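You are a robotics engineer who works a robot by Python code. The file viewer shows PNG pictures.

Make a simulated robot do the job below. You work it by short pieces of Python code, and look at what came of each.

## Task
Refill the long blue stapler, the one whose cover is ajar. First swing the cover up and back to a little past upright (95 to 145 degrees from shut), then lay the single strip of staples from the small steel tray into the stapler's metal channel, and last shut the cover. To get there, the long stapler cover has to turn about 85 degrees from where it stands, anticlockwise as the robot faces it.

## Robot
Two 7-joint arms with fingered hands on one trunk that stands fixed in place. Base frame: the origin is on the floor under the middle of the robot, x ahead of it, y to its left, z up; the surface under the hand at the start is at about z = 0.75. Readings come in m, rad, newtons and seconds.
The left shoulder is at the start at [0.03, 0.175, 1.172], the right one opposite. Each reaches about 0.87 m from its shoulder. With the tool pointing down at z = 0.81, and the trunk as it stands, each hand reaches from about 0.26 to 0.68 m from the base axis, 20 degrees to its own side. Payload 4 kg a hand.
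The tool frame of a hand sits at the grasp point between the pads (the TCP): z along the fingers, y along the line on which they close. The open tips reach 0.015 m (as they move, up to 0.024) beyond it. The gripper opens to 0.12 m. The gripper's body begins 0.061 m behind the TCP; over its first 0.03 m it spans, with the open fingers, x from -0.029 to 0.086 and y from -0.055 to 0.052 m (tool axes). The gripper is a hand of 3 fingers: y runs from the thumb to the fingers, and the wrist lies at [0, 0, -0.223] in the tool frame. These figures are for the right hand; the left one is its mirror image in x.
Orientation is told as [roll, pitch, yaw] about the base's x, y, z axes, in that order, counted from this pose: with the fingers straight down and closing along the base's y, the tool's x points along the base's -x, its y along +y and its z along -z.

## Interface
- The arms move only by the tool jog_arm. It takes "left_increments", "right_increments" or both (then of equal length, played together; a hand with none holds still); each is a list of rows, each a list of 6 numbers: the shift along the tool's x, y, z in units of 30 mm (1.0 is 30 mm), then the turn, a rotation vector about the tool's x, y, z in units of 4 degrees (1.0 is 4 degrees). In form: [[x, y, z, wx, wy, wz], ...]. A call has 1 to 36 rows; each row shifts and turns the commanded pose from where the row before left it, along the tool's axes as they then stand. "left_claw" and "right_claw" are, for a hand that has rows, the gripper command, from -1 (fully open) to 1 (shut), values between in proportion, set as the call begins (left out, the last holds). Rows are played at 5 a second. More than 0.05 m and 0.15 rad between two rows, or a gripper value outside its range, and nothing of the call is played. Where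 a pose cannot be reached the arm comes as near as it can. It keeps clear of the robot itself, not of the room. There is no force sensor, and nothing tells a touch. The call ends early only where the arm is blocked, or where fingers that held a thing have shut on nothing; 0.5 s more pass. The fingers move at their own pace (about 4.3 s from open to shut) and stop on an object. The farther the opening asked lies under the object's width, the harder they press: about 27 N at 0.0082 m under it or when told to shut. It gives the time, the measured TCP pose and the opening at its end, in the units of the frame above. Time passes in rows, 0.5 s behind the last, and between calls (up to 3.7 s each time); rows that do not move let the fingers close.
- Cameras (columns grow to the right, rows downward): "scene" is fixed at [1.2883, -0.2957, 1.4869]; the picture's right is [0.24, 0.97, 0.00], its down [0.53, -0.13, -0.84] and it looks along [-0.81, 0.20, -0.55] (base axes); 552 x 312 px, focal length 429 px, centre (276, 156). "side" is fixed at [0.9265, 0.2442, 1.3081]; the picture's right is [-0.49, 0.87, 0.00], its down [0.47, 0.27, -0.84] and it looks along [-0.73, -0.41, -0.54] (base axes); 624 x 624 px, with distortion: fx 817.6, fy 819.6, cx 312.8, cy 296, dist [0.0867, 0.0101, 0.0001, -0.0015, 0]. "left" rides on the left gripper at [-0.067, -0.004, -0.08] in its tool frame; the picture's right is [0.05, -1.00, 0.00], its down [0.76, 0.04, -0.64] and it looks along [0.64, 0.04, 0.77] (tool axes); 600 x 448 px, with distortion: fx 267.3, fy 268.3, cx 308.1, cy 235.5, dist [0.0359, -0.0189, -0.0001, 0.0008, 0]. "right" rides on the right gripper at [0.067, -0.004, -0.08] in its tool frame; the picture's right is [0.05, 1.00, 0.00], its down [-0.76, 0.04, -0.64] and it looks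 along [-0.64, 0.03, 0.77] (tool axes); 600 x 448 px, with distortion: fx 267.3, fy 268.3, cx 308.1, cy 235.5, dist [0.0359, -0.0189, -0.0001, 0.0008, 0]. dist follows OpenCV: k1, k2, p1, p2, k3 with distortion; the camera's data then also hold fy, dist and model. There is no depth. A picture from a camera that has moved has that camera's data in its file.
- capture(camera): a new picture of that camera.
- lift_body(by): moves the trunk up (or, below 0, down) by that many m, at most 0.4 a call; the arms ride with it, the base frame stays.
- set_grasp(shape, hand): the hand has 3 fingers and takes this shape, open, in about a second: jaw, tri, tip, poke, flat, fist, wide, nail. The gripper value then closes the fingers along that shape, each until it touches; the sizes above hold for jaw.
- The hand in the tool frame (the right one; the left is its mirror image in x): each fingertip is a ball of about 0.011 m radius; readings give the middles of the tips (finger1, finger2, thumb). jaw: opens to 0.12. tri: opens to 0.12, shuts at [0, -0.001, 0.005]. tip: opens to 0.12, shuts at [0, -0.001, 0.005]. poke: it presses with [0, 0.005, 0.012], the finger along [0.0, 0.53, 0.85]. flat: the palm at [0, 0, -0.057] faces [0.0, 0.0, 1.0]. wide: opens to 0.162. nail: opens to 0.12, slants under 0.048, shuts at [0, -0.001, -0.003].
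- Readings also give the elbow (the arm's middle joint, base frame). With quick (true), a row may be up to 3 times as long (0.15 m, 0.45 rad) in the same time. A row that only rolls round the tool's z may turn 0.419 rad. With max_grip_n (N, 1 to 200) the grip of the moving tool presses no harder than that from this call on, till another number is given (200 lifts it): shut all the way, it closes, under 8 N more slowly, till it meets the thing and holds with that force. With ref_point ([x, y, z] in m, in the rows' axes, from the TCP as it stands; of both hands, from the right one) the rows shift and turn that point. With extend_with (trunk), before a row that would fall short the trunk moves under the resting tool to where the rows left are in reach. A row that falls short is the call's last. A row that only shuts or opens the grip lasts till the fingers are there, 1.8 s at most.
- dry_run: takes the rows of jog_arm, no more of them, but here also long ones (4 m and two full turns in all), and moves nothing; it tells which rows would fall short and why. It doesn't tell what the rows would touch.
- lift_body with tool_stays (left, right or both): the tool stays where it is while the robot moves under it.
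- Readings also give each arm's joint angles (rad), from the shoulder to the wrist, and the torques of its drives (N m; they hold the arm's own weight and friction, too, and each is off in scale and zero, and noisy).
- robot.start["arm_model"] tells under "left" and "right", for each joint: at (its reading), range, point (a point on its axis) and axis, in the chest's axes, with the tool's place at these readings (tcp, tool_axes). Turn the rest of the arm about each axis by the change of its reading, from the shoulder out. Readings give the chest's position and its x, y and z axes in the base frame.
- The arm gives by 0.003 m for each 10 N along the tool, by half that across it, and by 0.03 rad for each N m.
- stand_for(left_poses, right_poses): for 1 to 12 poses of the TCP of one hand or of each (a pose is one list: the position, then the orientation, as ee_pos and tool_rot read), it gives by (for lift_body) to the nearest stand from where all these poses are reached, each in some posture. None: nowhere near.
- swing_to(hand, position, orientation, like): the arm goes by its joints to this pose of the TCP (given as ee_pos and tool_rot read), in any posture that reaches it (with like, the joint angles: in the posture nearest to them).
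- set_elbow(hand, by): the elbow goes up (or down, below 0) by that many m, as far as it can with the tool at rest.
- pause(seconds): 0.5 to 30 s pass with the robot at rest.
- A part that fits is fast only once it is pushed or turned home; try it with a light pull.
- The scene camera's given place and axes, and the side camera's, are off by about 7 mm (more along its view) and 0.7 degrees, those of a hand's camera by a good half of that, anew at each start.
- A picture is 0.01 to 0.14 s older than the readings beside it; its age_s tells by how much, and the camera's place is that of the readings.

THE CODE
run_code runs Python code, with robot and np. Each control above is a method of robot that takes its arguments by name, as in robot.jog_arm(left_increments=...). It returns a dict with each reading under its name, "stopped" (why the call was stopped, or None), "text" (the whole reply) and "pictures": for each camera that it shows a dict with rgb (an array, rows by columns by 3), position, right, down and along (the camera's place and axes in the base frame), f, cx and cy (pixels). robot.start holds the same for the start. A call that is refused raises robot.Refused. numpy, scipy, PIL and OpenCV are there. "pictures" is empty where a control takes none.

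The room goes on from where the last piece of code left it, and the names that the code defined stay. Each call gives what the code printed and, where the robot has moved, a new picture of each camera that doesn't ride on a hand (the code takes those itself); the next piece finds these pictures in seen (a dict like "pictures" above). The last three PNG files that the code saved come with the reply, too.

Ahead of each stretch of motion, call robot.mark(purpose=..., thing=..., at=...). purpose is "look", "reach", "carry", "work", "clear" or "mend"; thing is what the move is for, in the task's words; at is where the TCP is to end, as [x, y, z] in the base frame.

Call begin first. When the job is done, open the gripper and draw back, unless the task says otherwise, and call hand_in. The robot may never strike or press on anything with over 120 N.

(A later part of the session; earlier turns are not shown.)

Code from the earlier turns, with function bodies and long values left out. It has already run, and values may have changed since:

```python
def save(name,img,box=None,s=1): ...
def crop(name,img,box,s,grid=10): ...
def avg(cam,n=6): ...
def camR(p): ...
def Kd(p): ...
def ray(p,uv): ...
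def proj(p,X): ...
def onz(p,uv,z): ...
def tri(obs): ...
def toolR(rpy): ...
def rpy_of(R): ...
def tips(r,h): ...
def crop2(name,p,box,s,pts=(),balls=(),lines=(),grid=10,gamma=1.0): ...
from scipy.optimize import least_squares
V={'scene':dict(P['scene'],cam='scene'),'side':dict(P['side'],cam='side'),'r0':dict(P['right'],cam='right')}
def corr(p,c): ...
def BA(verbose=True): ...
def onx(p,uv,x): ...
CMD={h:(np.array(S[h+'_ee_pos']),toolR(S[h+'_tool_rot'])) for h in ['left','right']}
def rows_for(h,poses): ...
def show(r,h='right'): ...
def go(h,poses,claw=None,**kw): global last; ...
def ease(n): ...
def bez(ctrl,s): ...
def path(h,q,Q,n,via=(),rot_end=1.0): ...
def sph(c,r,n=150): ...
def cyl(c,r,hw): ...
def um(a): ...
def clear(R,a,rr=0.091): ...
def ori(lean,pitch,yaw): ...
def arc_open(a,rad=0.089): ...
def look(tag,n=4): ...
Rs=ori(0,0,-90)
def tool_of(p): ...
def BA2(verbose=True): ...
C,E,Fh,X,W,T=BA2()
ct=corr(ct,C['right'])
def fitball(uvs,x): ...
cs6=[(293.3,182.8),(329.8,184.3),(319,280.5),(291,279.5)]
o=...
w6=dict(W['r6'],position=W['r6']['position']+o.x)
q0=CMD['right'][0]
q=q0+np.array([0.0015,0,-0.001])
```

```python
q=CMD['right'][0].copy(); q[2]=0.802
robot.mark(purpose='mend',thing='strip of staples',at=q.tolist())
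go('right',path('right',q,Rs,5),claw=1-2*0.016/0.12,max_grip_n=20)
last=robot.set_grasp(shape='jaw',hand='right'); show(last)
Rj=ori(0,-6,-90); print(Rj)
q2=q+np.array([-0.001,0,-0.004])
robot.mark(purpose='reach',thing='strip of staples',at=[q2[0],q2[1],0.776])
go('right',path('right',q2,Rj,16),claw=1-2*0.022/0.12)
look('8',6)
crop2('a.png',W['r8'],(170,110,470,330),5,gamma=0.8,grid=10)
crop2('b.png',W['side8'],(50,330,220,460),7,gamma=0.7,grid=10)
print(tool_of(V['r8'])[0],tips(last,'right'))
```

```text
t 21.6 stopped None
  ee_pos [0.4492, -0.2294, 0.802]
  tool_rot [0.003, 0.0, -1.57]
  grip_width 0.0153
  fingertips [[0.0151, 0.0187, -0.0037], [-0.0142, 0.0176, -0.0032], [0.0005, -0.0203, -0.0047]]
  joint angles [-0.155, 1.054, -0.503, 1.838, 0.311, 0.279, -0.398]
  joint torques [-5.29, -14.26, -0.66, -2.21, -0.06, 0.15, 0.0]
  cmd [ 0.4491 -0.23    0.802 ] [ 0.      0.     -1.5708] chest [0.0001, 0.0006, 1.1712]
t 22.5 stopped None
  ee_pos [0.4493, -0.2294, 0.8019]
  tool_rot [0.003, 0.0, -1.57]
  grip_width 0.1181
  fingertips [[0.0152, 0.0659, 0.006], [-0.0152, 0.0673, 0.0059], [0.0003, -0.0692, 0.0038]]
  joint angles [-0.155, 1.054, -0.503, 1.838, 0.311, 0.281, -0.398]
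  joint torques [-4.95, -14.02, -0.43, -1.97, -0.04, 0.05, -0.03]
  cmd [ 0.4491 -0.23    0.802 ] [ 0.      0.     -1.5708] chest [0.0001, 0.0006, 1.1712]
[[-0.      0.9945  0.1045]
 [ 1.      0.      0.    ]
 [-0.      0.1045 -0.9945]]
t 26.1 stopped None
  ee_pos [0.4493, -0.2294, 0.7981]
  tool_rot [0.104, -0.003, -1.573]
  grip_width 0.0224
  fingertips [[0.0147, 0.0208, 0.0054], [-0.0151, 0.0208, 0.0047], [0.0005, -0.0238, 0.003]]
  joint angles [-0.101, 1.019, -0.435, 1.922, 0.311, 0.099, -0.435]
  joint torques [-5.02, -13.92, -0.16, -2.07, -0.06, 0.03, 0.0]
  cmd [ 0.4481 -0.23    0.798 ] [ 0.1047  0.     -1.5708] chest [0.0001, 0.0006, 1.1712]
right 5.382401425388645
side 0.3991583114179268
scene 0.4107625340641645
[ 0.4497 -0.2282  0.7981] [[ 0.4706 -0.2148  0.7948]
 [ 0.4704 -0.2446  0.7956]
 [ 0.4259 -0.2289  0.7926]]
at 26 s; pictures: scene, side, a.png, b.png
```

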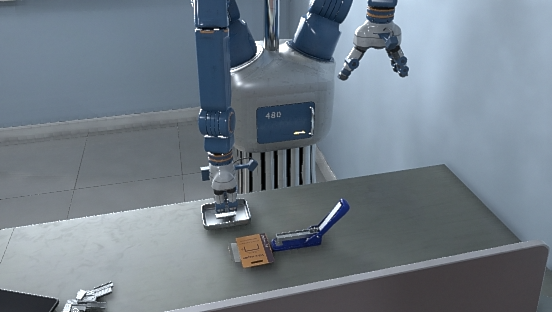

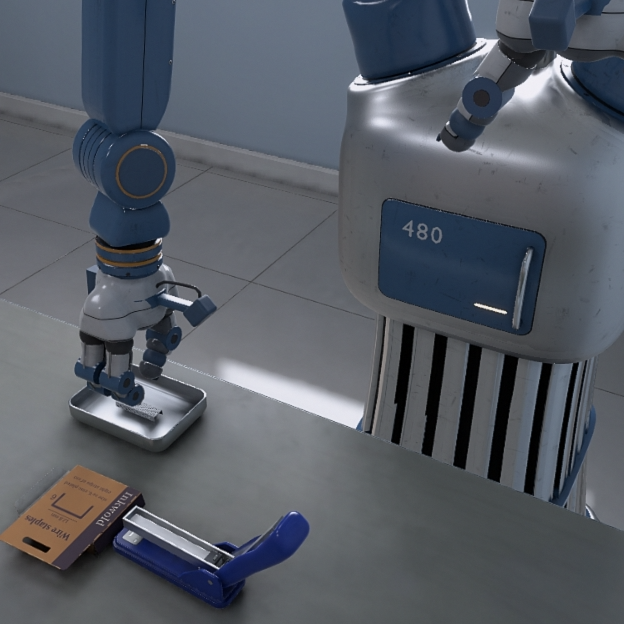

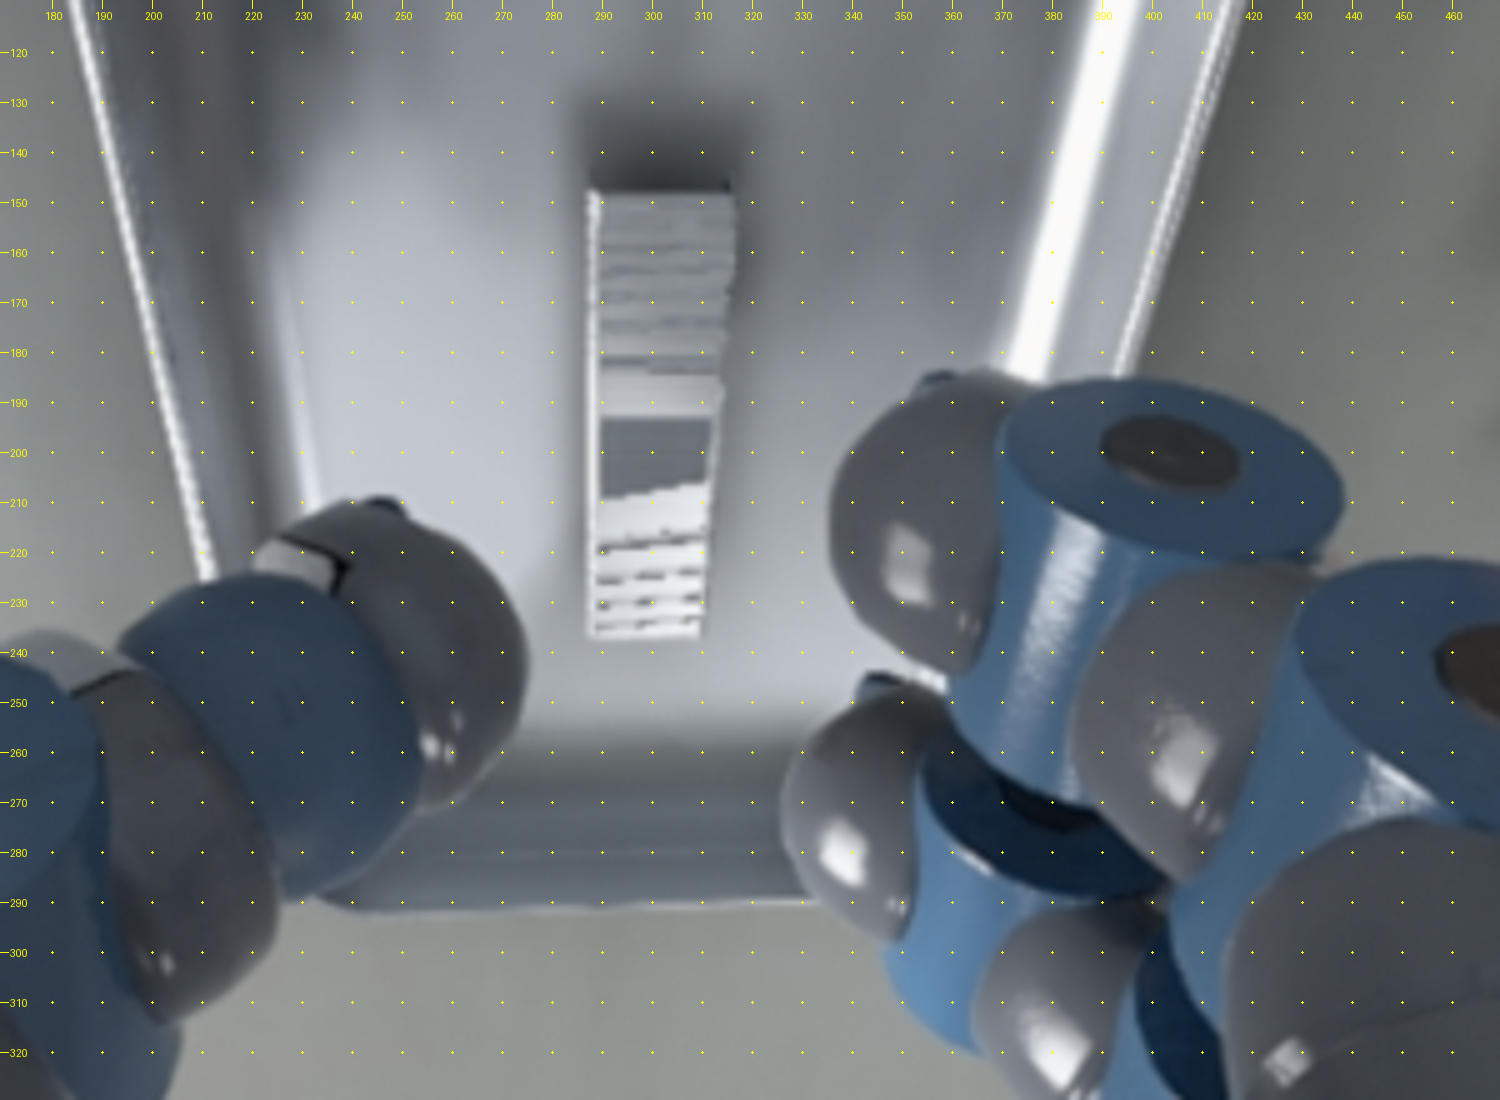

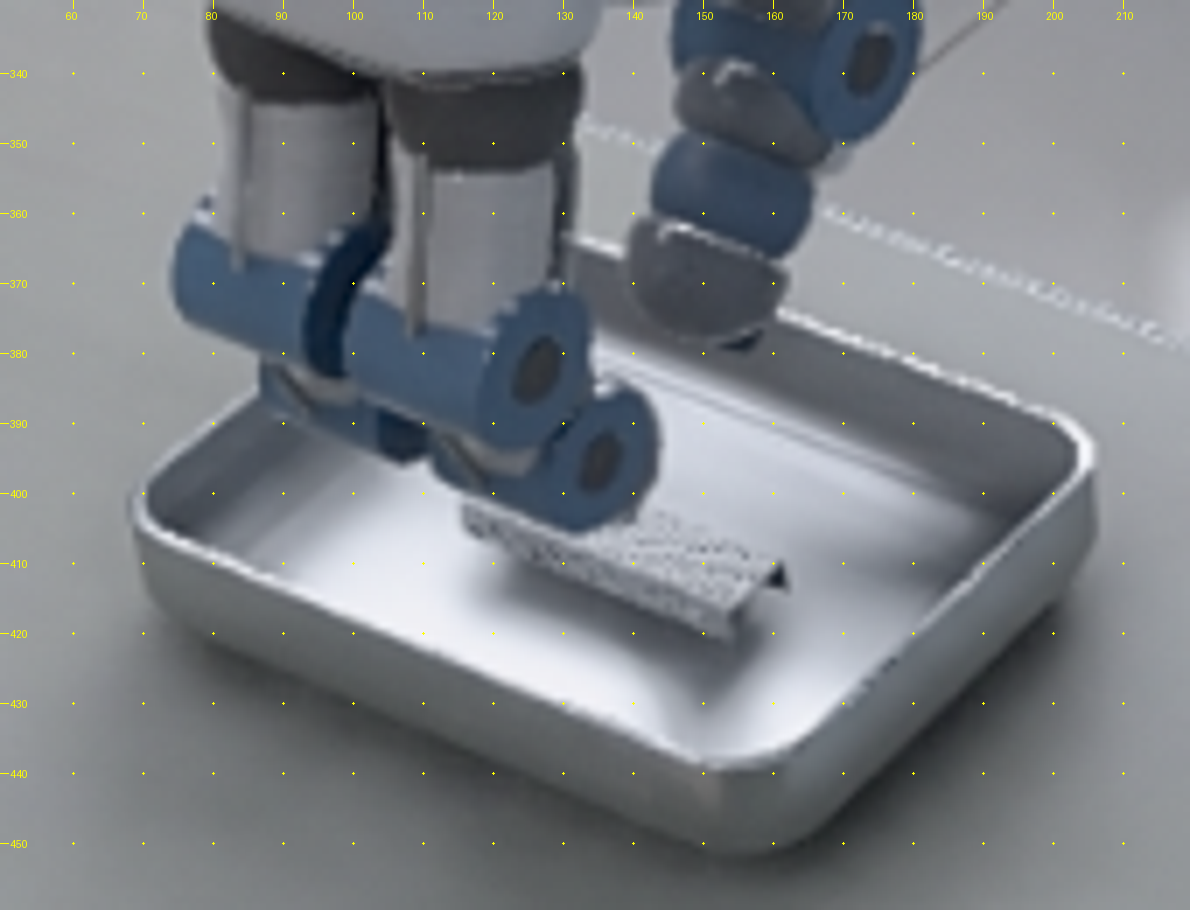

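```python
for hw in (0.004,0.005,0.006):
    print(hw,'jaw',onx(ct,(356,184.3),0.015+hw),onx(ct,(344,244.3),-0.015+hw),onx(ct,(247.5,209),hw))
    print(hw,'nail',onx(ct,(339.5,196),0.015+hw),onx(ct,(330.5,258),-0.015+hw),onx(ct,(259,221.5),hw))
cs8=[(286.6,147.3),(317.3,147.9),(309.5,237.3),(286.8,237.4)]
for z in (0.7625,0.7636): 
    Q=np.array([onz(W['r8'],uv,z) for uv in cs8]); print(Q)
print('nail',tri([(W['r8'],(247.5,209)),(W['side8'],(155.5,379.5))]))
print('tball',tri([(W['r8'],(245,241)),(W['side8'],(150.5,368))]))
print('distal cap',tri([(W['r8'],(403.7,200)),(W['side8'],(135,395.3))]))
print(onz(W['r8'],(335,214),0.795),onz(W['r8'],(325.7,272),0.795),onz(W['r8'],(275.3,242),0.792))
crop2('a.png',W['r8'],(0,0,600,448),2,gamma=0.7,grid=50)
```

```text
0.004 jaw [0.019  0.0212 0.017 ] [-0.011   0.0206  0.0156] [ 0.004  -0.0226  0.0183]
0.004 nail [0.019  0.014  0.0077] [-0.011   0.0138  0.0063] [ 0.004  -0.0165  0.01  ]
0.005 jaw [0.02   0.0208 0.0152] [-0.01    0.0203  0.0145] [ 0.005  -0.0222  0.0169]
0.005 nail [0.02   0.0137 0.0061] [-0.01    0.0137  0.0052] [ 0.005  -0.0162  0.0086]
0.006 jaw [0.021  0.0204 0.0133] [-0.009   0.0201  0.0133] [ 0.006  -0.0219  0.0154]
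0.006 nail [0.021  0.0134 0.0044] [-0.009   0.0135  0.0042] [ 0.006  -0.016   0.0073]
[[ 0.4462 -0.2033  0.7625]
 [ 0.4594 -0.2034  0.7625]
 [ 0.4591 -0.2536  0.7625]
 [ 0.4466 -0.2533  0.7625]]
[[ 0.4462 -0.2029  0.7636]
 [ 0.4592 -0.2029  0.7636]
 [ 0.4589 -0.2526  0.7636]
 [ 0.4466 -0.2524  0.7636]]
nail (array([ 0.4301, -0.221 ,  0.7835]), [array([0.4, 1.5]), array([0.5, 0.3])])
tball (array([ 0.4294, -0.2267,  0.7958]), [array([0. , 0.7]), array([0.2, 0.2])])
distal cap (array([ 0.4808, -0.202 ,  0.807 ]), [array([0.2, 1.7]), array([0.4, 0.4])])
[ 0.4629 -0.2149  0.795 ] [ 0.4625 -0.2461  0.795 ] [ 0.4407 -0.2306  0.792 ]
at 26 s; pictures: a.png
```

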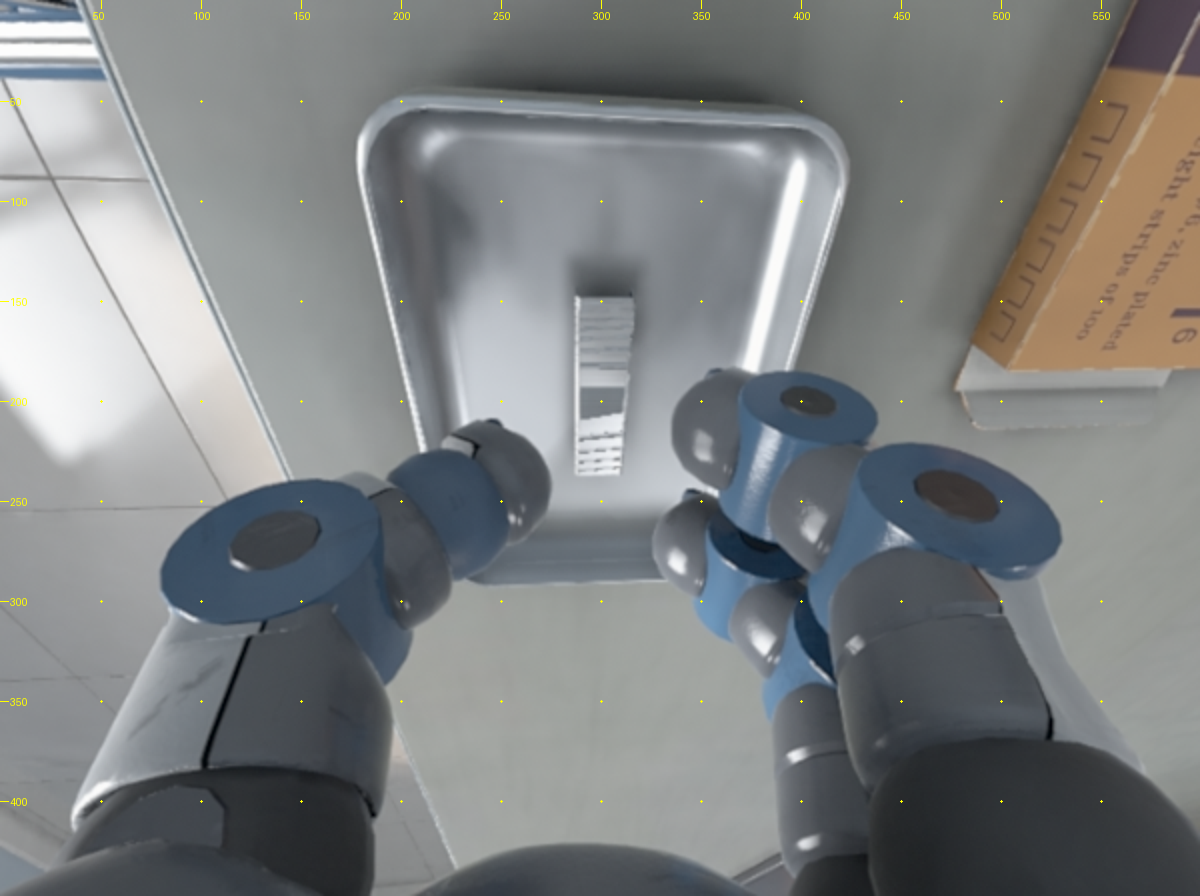

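```python
q=np.array([0.4481,-0.2298,0.7705])
robot.mark(purpose='reach',thing='strip of staples',at=q.tolist())
go('right',path('right',q,Rs,8,rot_end=0.6),claw=1-2*0.017/0.12)
look('9',6)
crop2('a.png',W['r9'],(170,140,470,330),5,gamma=0.7,grid=10)
crop2('b.png',W['side9'],(50,330,220,460),7,gamma=0.7,grid=10)
print(tool_of(V['r9'])[0],tips(last,'right'))
```

```text
t 28.0 stopped None
  ee_pos [0.4482, -0.229, 0.7707]
  tool_rot [-0.001, 0.002, -1.57]
  grip_width 0.0173
  fingertips [[0.0148, 0.0193, 0.0057], [-0.0151, 0.0197, 0.0054], [-0.0002, -0.0195, 0.0027]]
  joint angles [-0.105, 1.129, -0.469, 1.785, 0.312, 0.246, -0.403]
  joint torques [-4.52, -13.9, -0.58, -1.57, -0.15, 0.19, -0.07]
  cmd [ 0.4481 -0.2298  0.7705] [ 0.      0.     -1.5708] chest [0.0001, 0.0007, 1.1712]
right 5.173942052031977
side 0.3980997801610782
scene 0.40991576861142076
[ 0.4506 -0.2292  0.7705] [[ 0.4675 -0.2142  0.765 ]
 [ 0.4679 -0.2441  0.7653]
 [ 0.4287 -0.2292  0.768 ]]
at 28 s; pictures: scene, side, a.png, b.png
```

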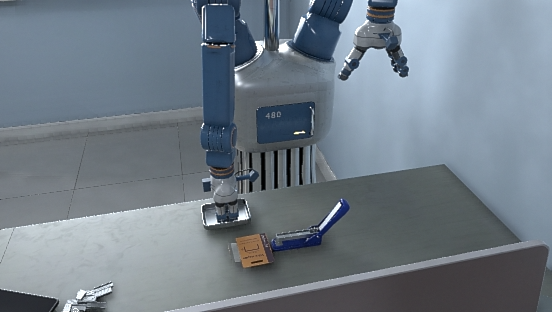

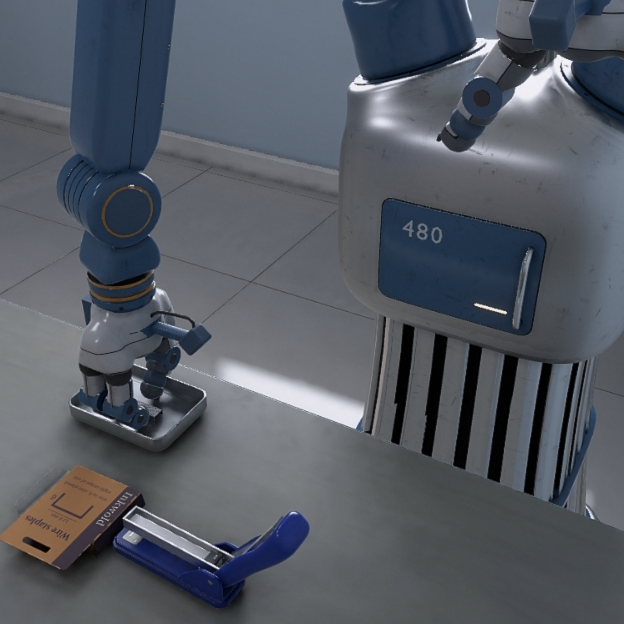

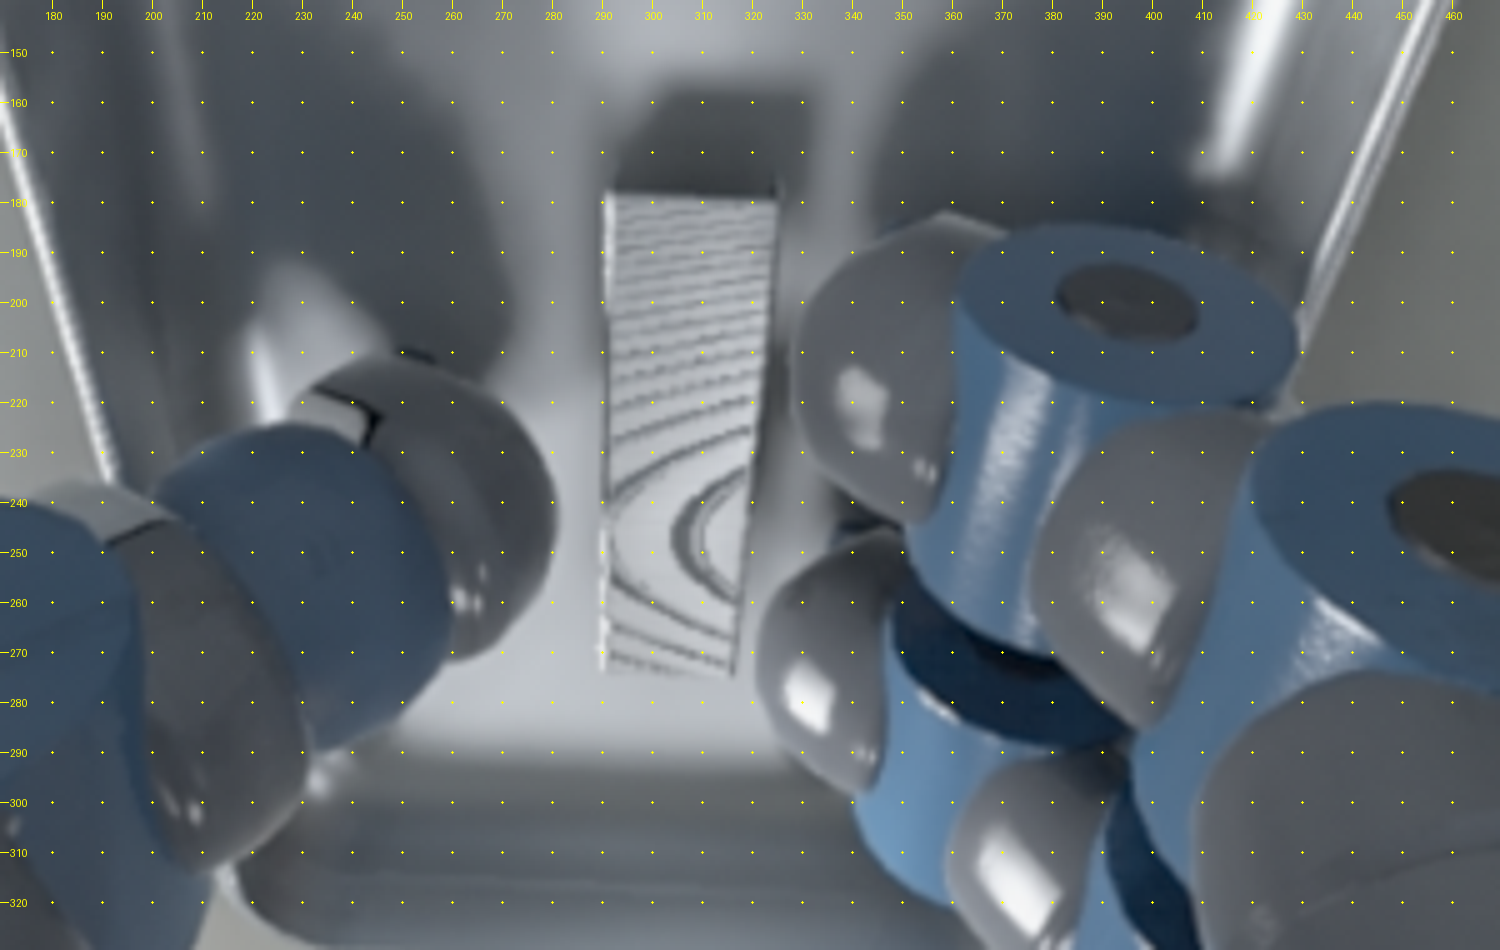

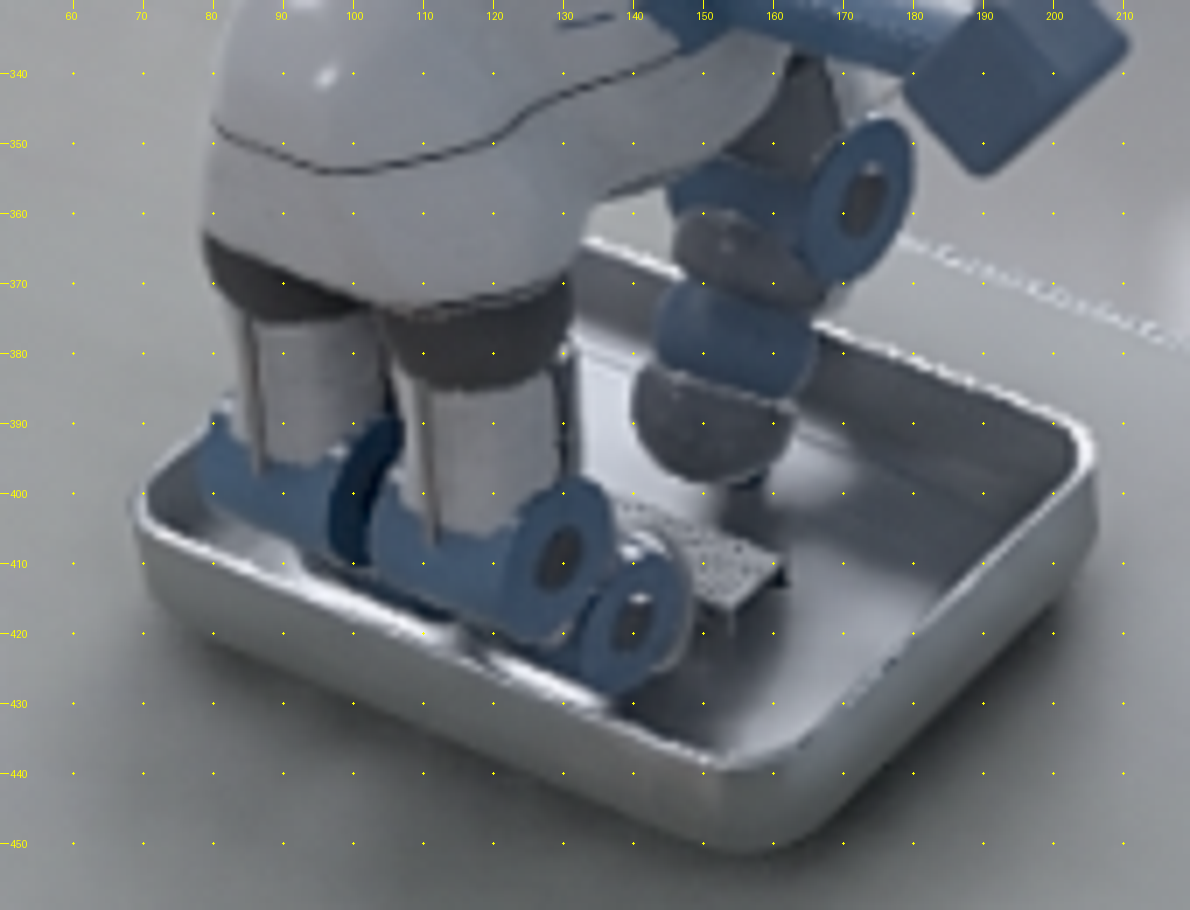

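```python
q=CMD['right'][0]+np.array([0.0006,0,-0.0005])
go('right',[(q,Rs)]*3,claw=1.0,max_grip_n=5)
look('10',6)
crop2('a.png',W['r10'],(220,150,380,310),7,gamma=0.7,grid=10)
crop2('b.png',W['side10'],(100,350,200,450),10,gamma=0.7,grid=10)
```

```text
t 29.7 stopped None
  ee_pos [0.4487, -0.2303, 0.774]
  tool_rot [0.001, 0.002, -1.571]
  grip_width 0.0002
  fingertips [[0.0147, 0.0081, 0.0065], [-0.0147, 0.0081, 0.0069], [-0.0005, -0.0097, 0.0031]]
  joint angles [-0.108, 1.122, -0.471, 1.789, 0.312, 0.25, -0.401]
  joint torques [-4.18, -10.98, -0.25, -0.79, -0.06, 0.04, -0.05]
  cmd [ 0.4487 -0.2298  0.77  ] [ 0.      0.     -1.5708] chest [0.0006, 0.001, 1.171]
right 4.180801032978245
side 0.3982384635930309
scene 0.41049834324290846
at 30 s; pictures: scene, side, a.png, b.png
```

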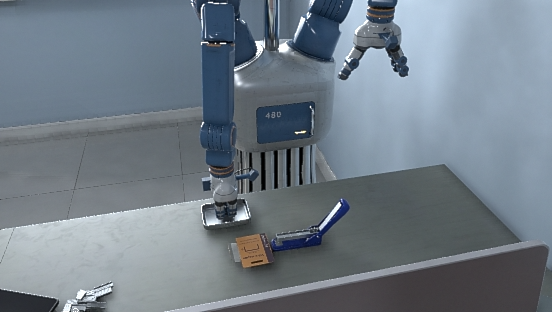

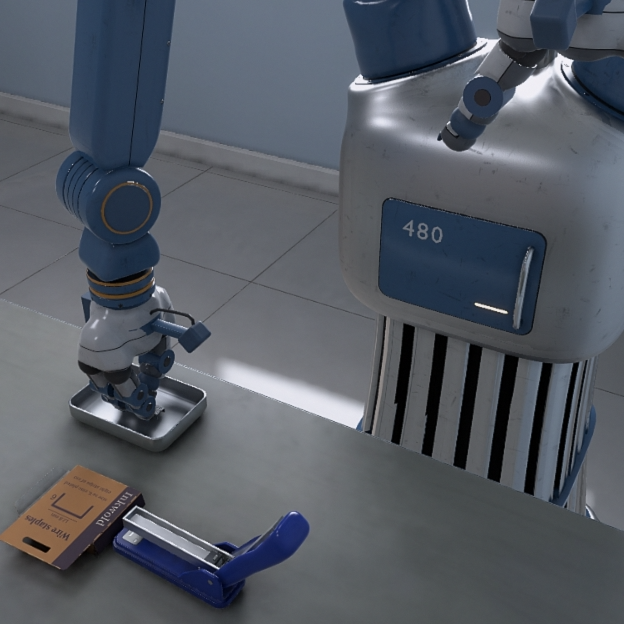

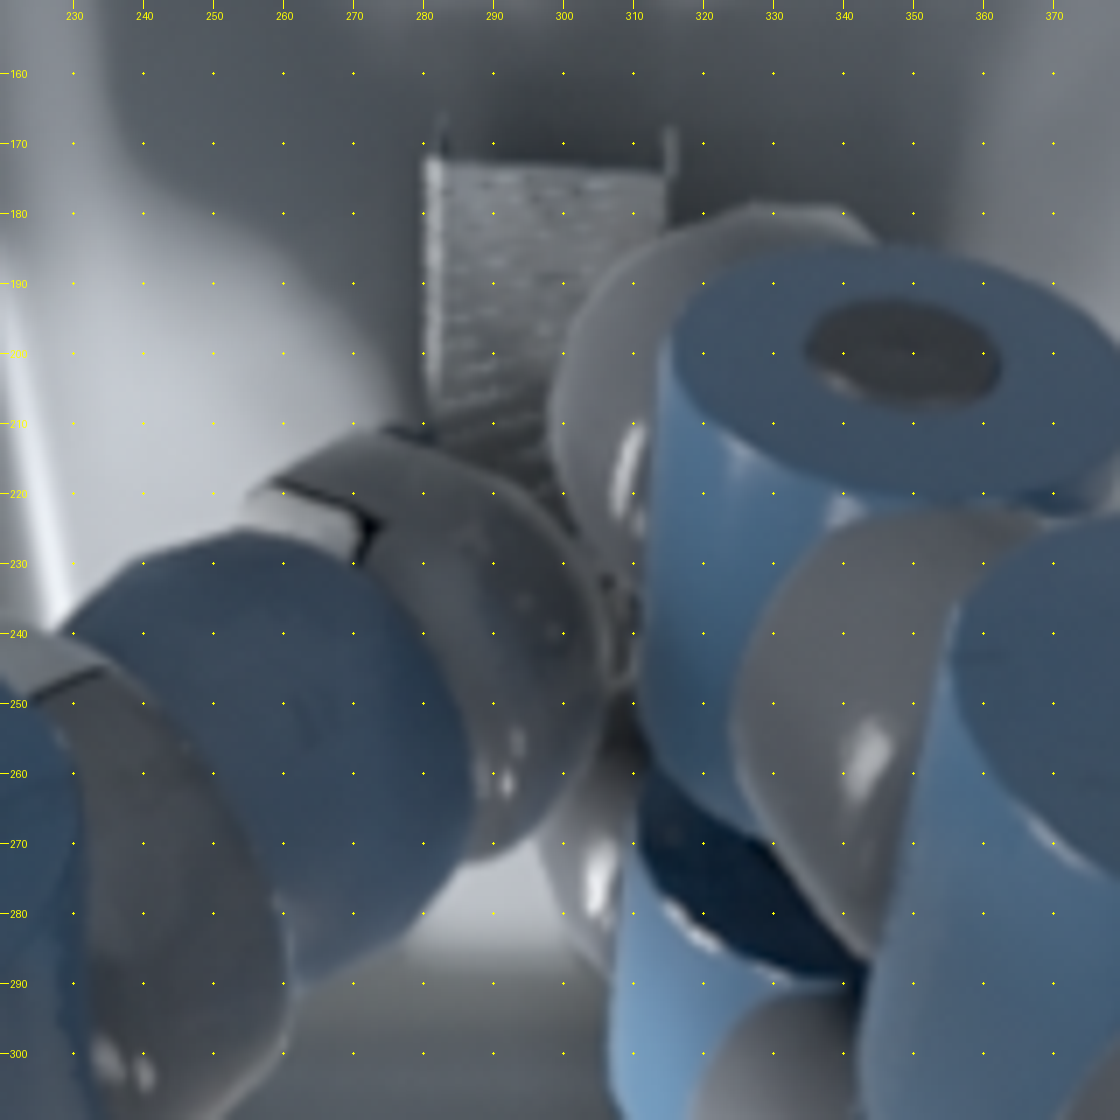

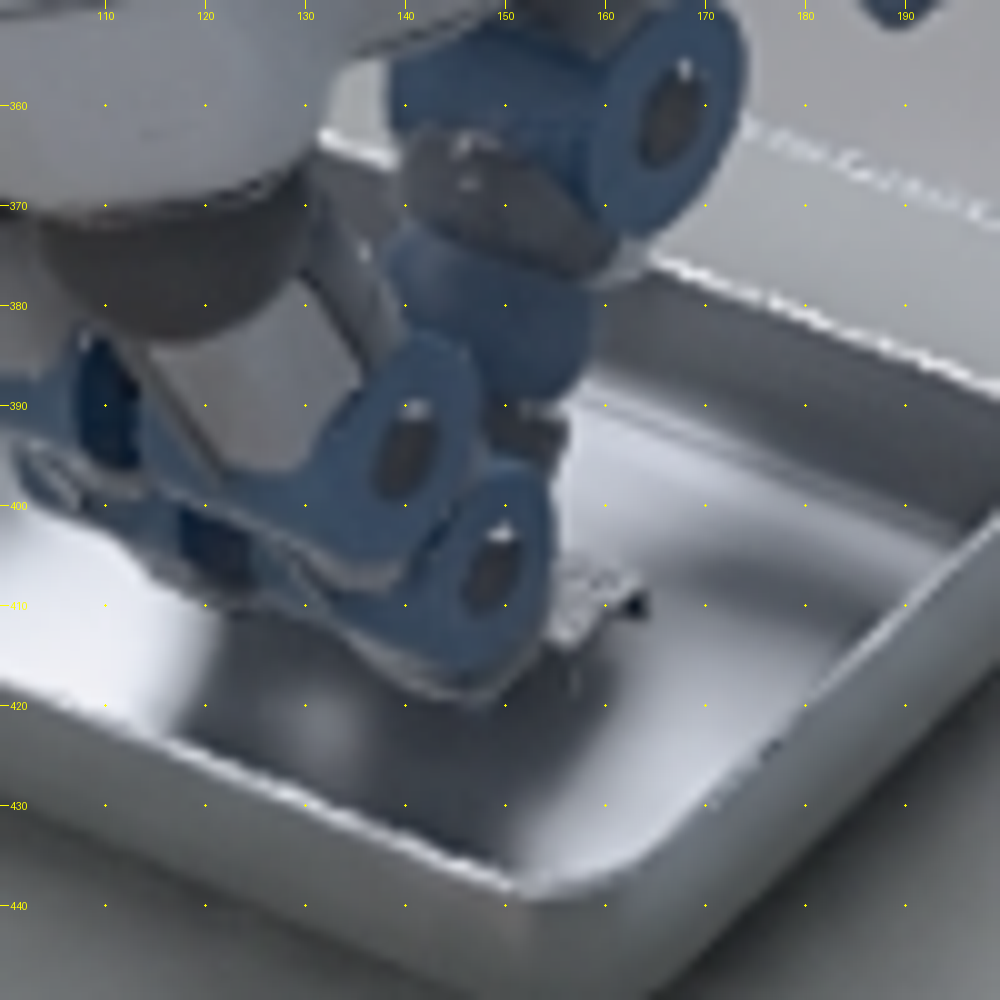

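```python
for z in (0.011,0.0125,0.014): print(z,onz(ct,(280,171.8),z),onz(ct,(315.7,174.5),z))
print(onz(ct,(297.7,208),0.008),onz(ct,(306.5,243),0.005))
q=CMD['right'][0].copy(); q[2]=0.781
robot.mark(purpose='carry',thing='strip of staples',at=q.tolist())
go('right',path('right',q,Rs,5))
look('11',6)
crop2('a.png',W['r11'],(220,140,380,300),7,gamma=0.7,grid=10)
crop2('b.png',W['side11'],(100,350,200,450),10,gamma=0.7,grid=10)
crop2('c.png',W['scene11'],(195,180,255,235),16,gamma=0.7,grid=10)
```

```text
0.011 [ 0.0256 -0.0078  0.011 ] [0.0253 0.0049 0.011 ]
0.0125 [ 0.0249 -0.008   0.0125] [0.0246 0.0049 0.0125]
0.014 [ 0.0241 -0.0081  0.014 ] [0.0238 0.005  0.014 ]
[ 0.0127 -0.0011  0.008 ] [-0.002  0.003  0.005]
t 31.0 stopped None
  ee_pos [0.4499, -0.2284, 0.781]
  tool_rot [0.001, 0.002, -1.57]
  grip_width 0.0002
  fingertips [[0.0141, 0.0064, 0.0058], [-0.0149, 0.0055, 0.0061], [0.0, -0.0087, 0.002]]
  joint angles [-0.136, 1.114, -0.501, 1.801, 0.384, 0.264, -0.464]
  joint torques [-5.25, -14.45, -0.75, -1.79, -0.14, 0.19, 0.02]
  cmd [ 0.4487 -0.2298  0.781 ] [ 0.      0.     -1.5708] chest [0.0015, 0.0001, 1.1713]
right 4.652388561881303
side 0.3993436506958142
scene 0.40989641397250093
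at 31 s; pictures: scene, side, a.png, b.png, c.png
```

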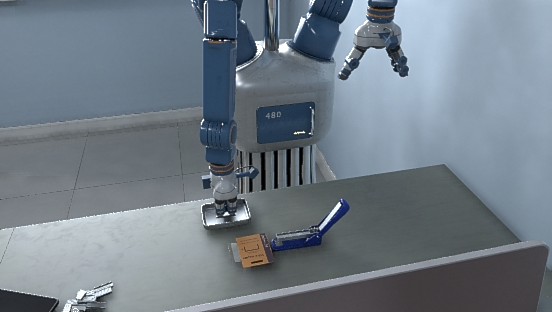

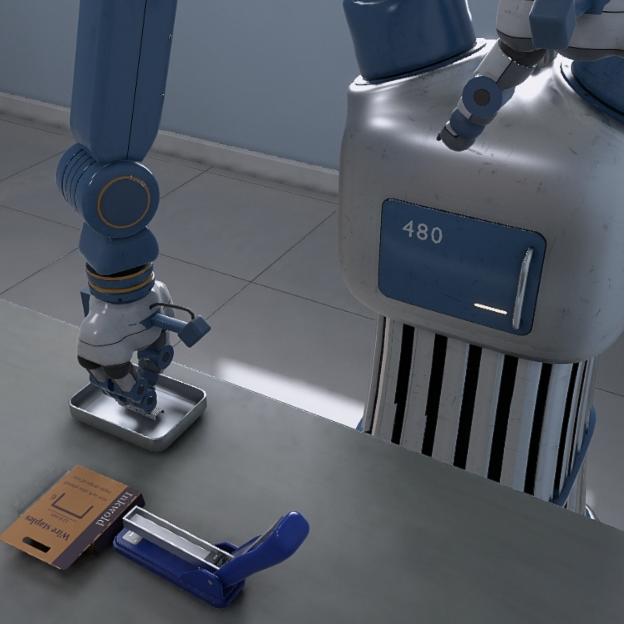

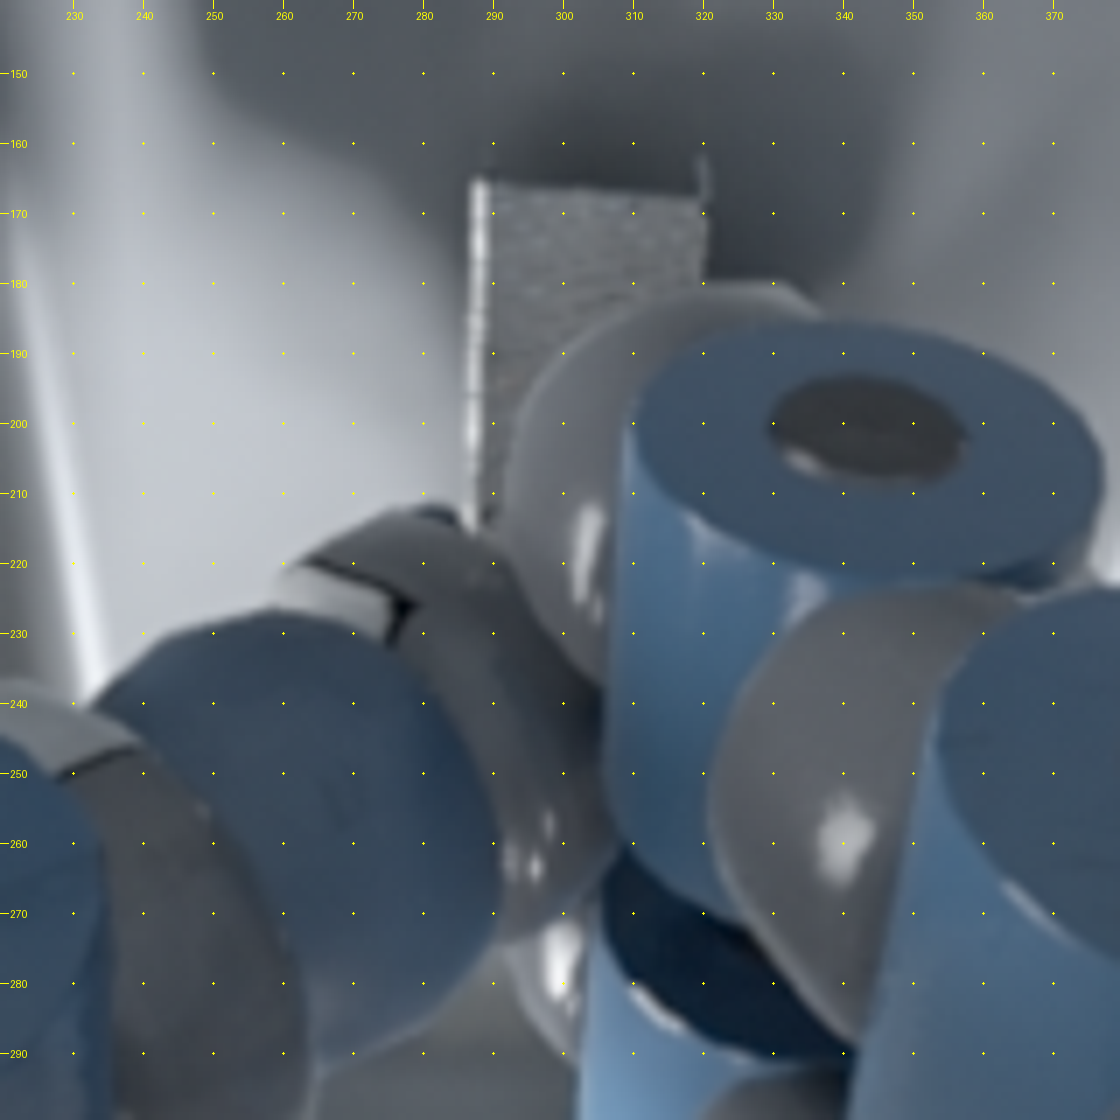

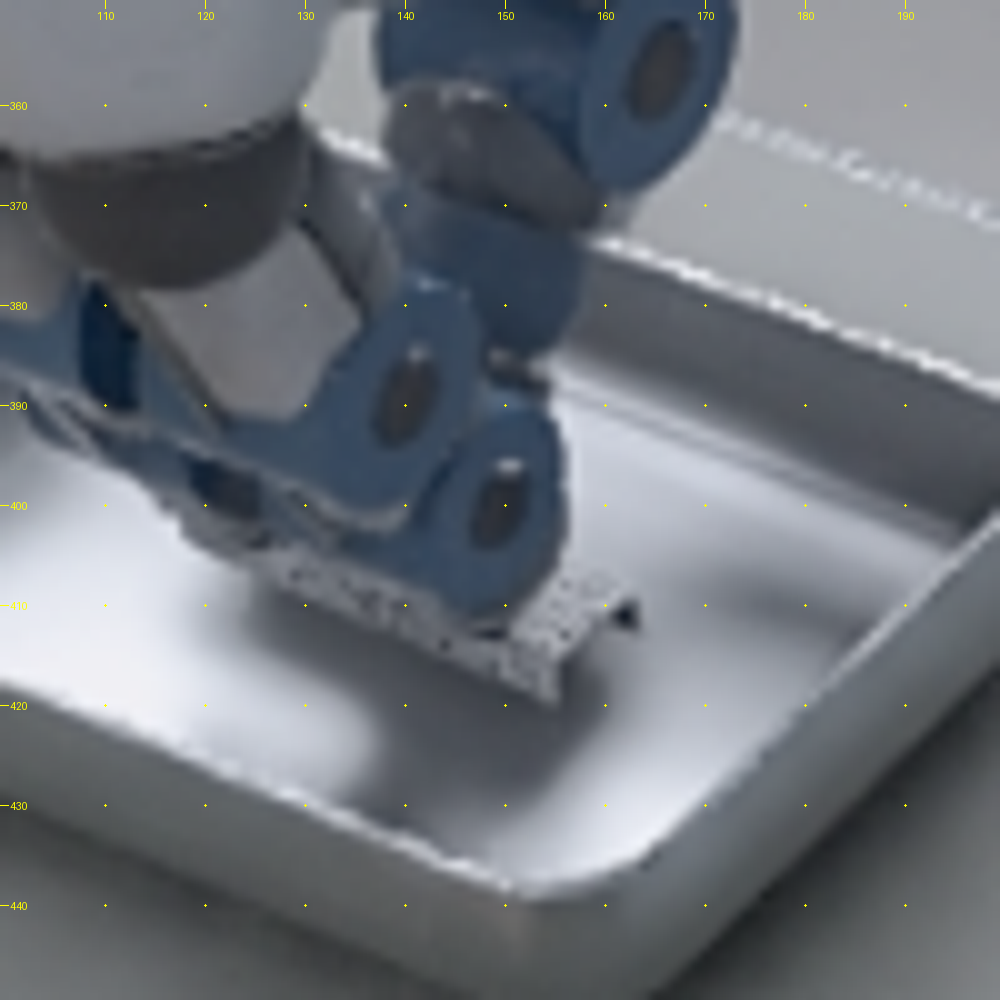

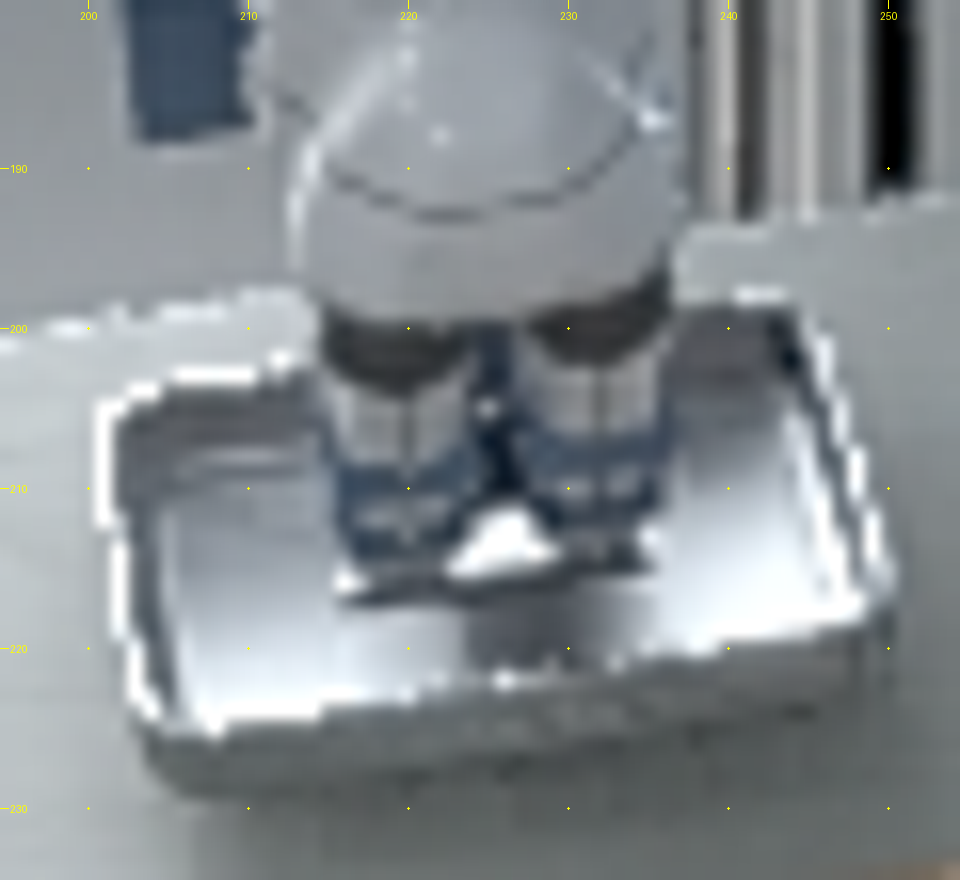

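```python
a,b,c=onz(ct,(286.5,165),0.0195),onz(ct,(321,167.8),0.0195),onz(ct,(285.6,214),0.0195); print(a,b,c)
ys=(a[1]+b[1])/2+(c[1]-a[1])*(a[0]/(a[0]-c[0])); print(ys)
q0=CMD['right'][0]; q=q0+np.array([ys-0.0015,0,0]); q[2]=0.7655
robot.mark(purpose='mend',thing='strip of staples',at=q.tolist())
go('right',[(q0+[0,0,0.0003],Rs),(q0,Rs)]+path('right',q,Rs,7),claw=1-2*0.016/0.12,max_grip_n=20)
look('12',6)
crop2('a.png',W['r12'],(220,150,380,310),7,gamma=0.7,grid=10)
crop2('b.png',W['side12'],(100,350,200,450),10,gamma=0.7,grid=10)
```

```text
[ 0.0243 -0.0061  0.0195] [0.0239 0.0071 0.0195] [ 0.0016 -0.0065  0.0195]
0.00011770870583894117
t 33.8 stopped None
  ee_pos [0.448, -0.2284, 0.7707]
  tool_rot [-0.003, 0.0, -1.57]
  grip_width 0.0166
  fingertips [[0.0152, 0.0176, 0.0039], [-0.015, 0.0186, 0.0035], [0.0001, -0.0185, 0.0016]]
  joint angles [-0.12, 1.14, -0.49, 1.784, 0.382, 0.253, -0.463]
  joint torques [-3.89, -10.58, -0.22, -1.43, 0.01, -0.12, 0.0]
  cmd [ 0.4473 -0.2298  0.7655] [ 0.      0.     -1.5708] chest [-0.0007, -0.0009, 1.1702]
right 4.360738756445285
side 0.39832963510848124
scene 0.409482224699616
at 34 s; pictures: scene, side, a.png, b.png
```

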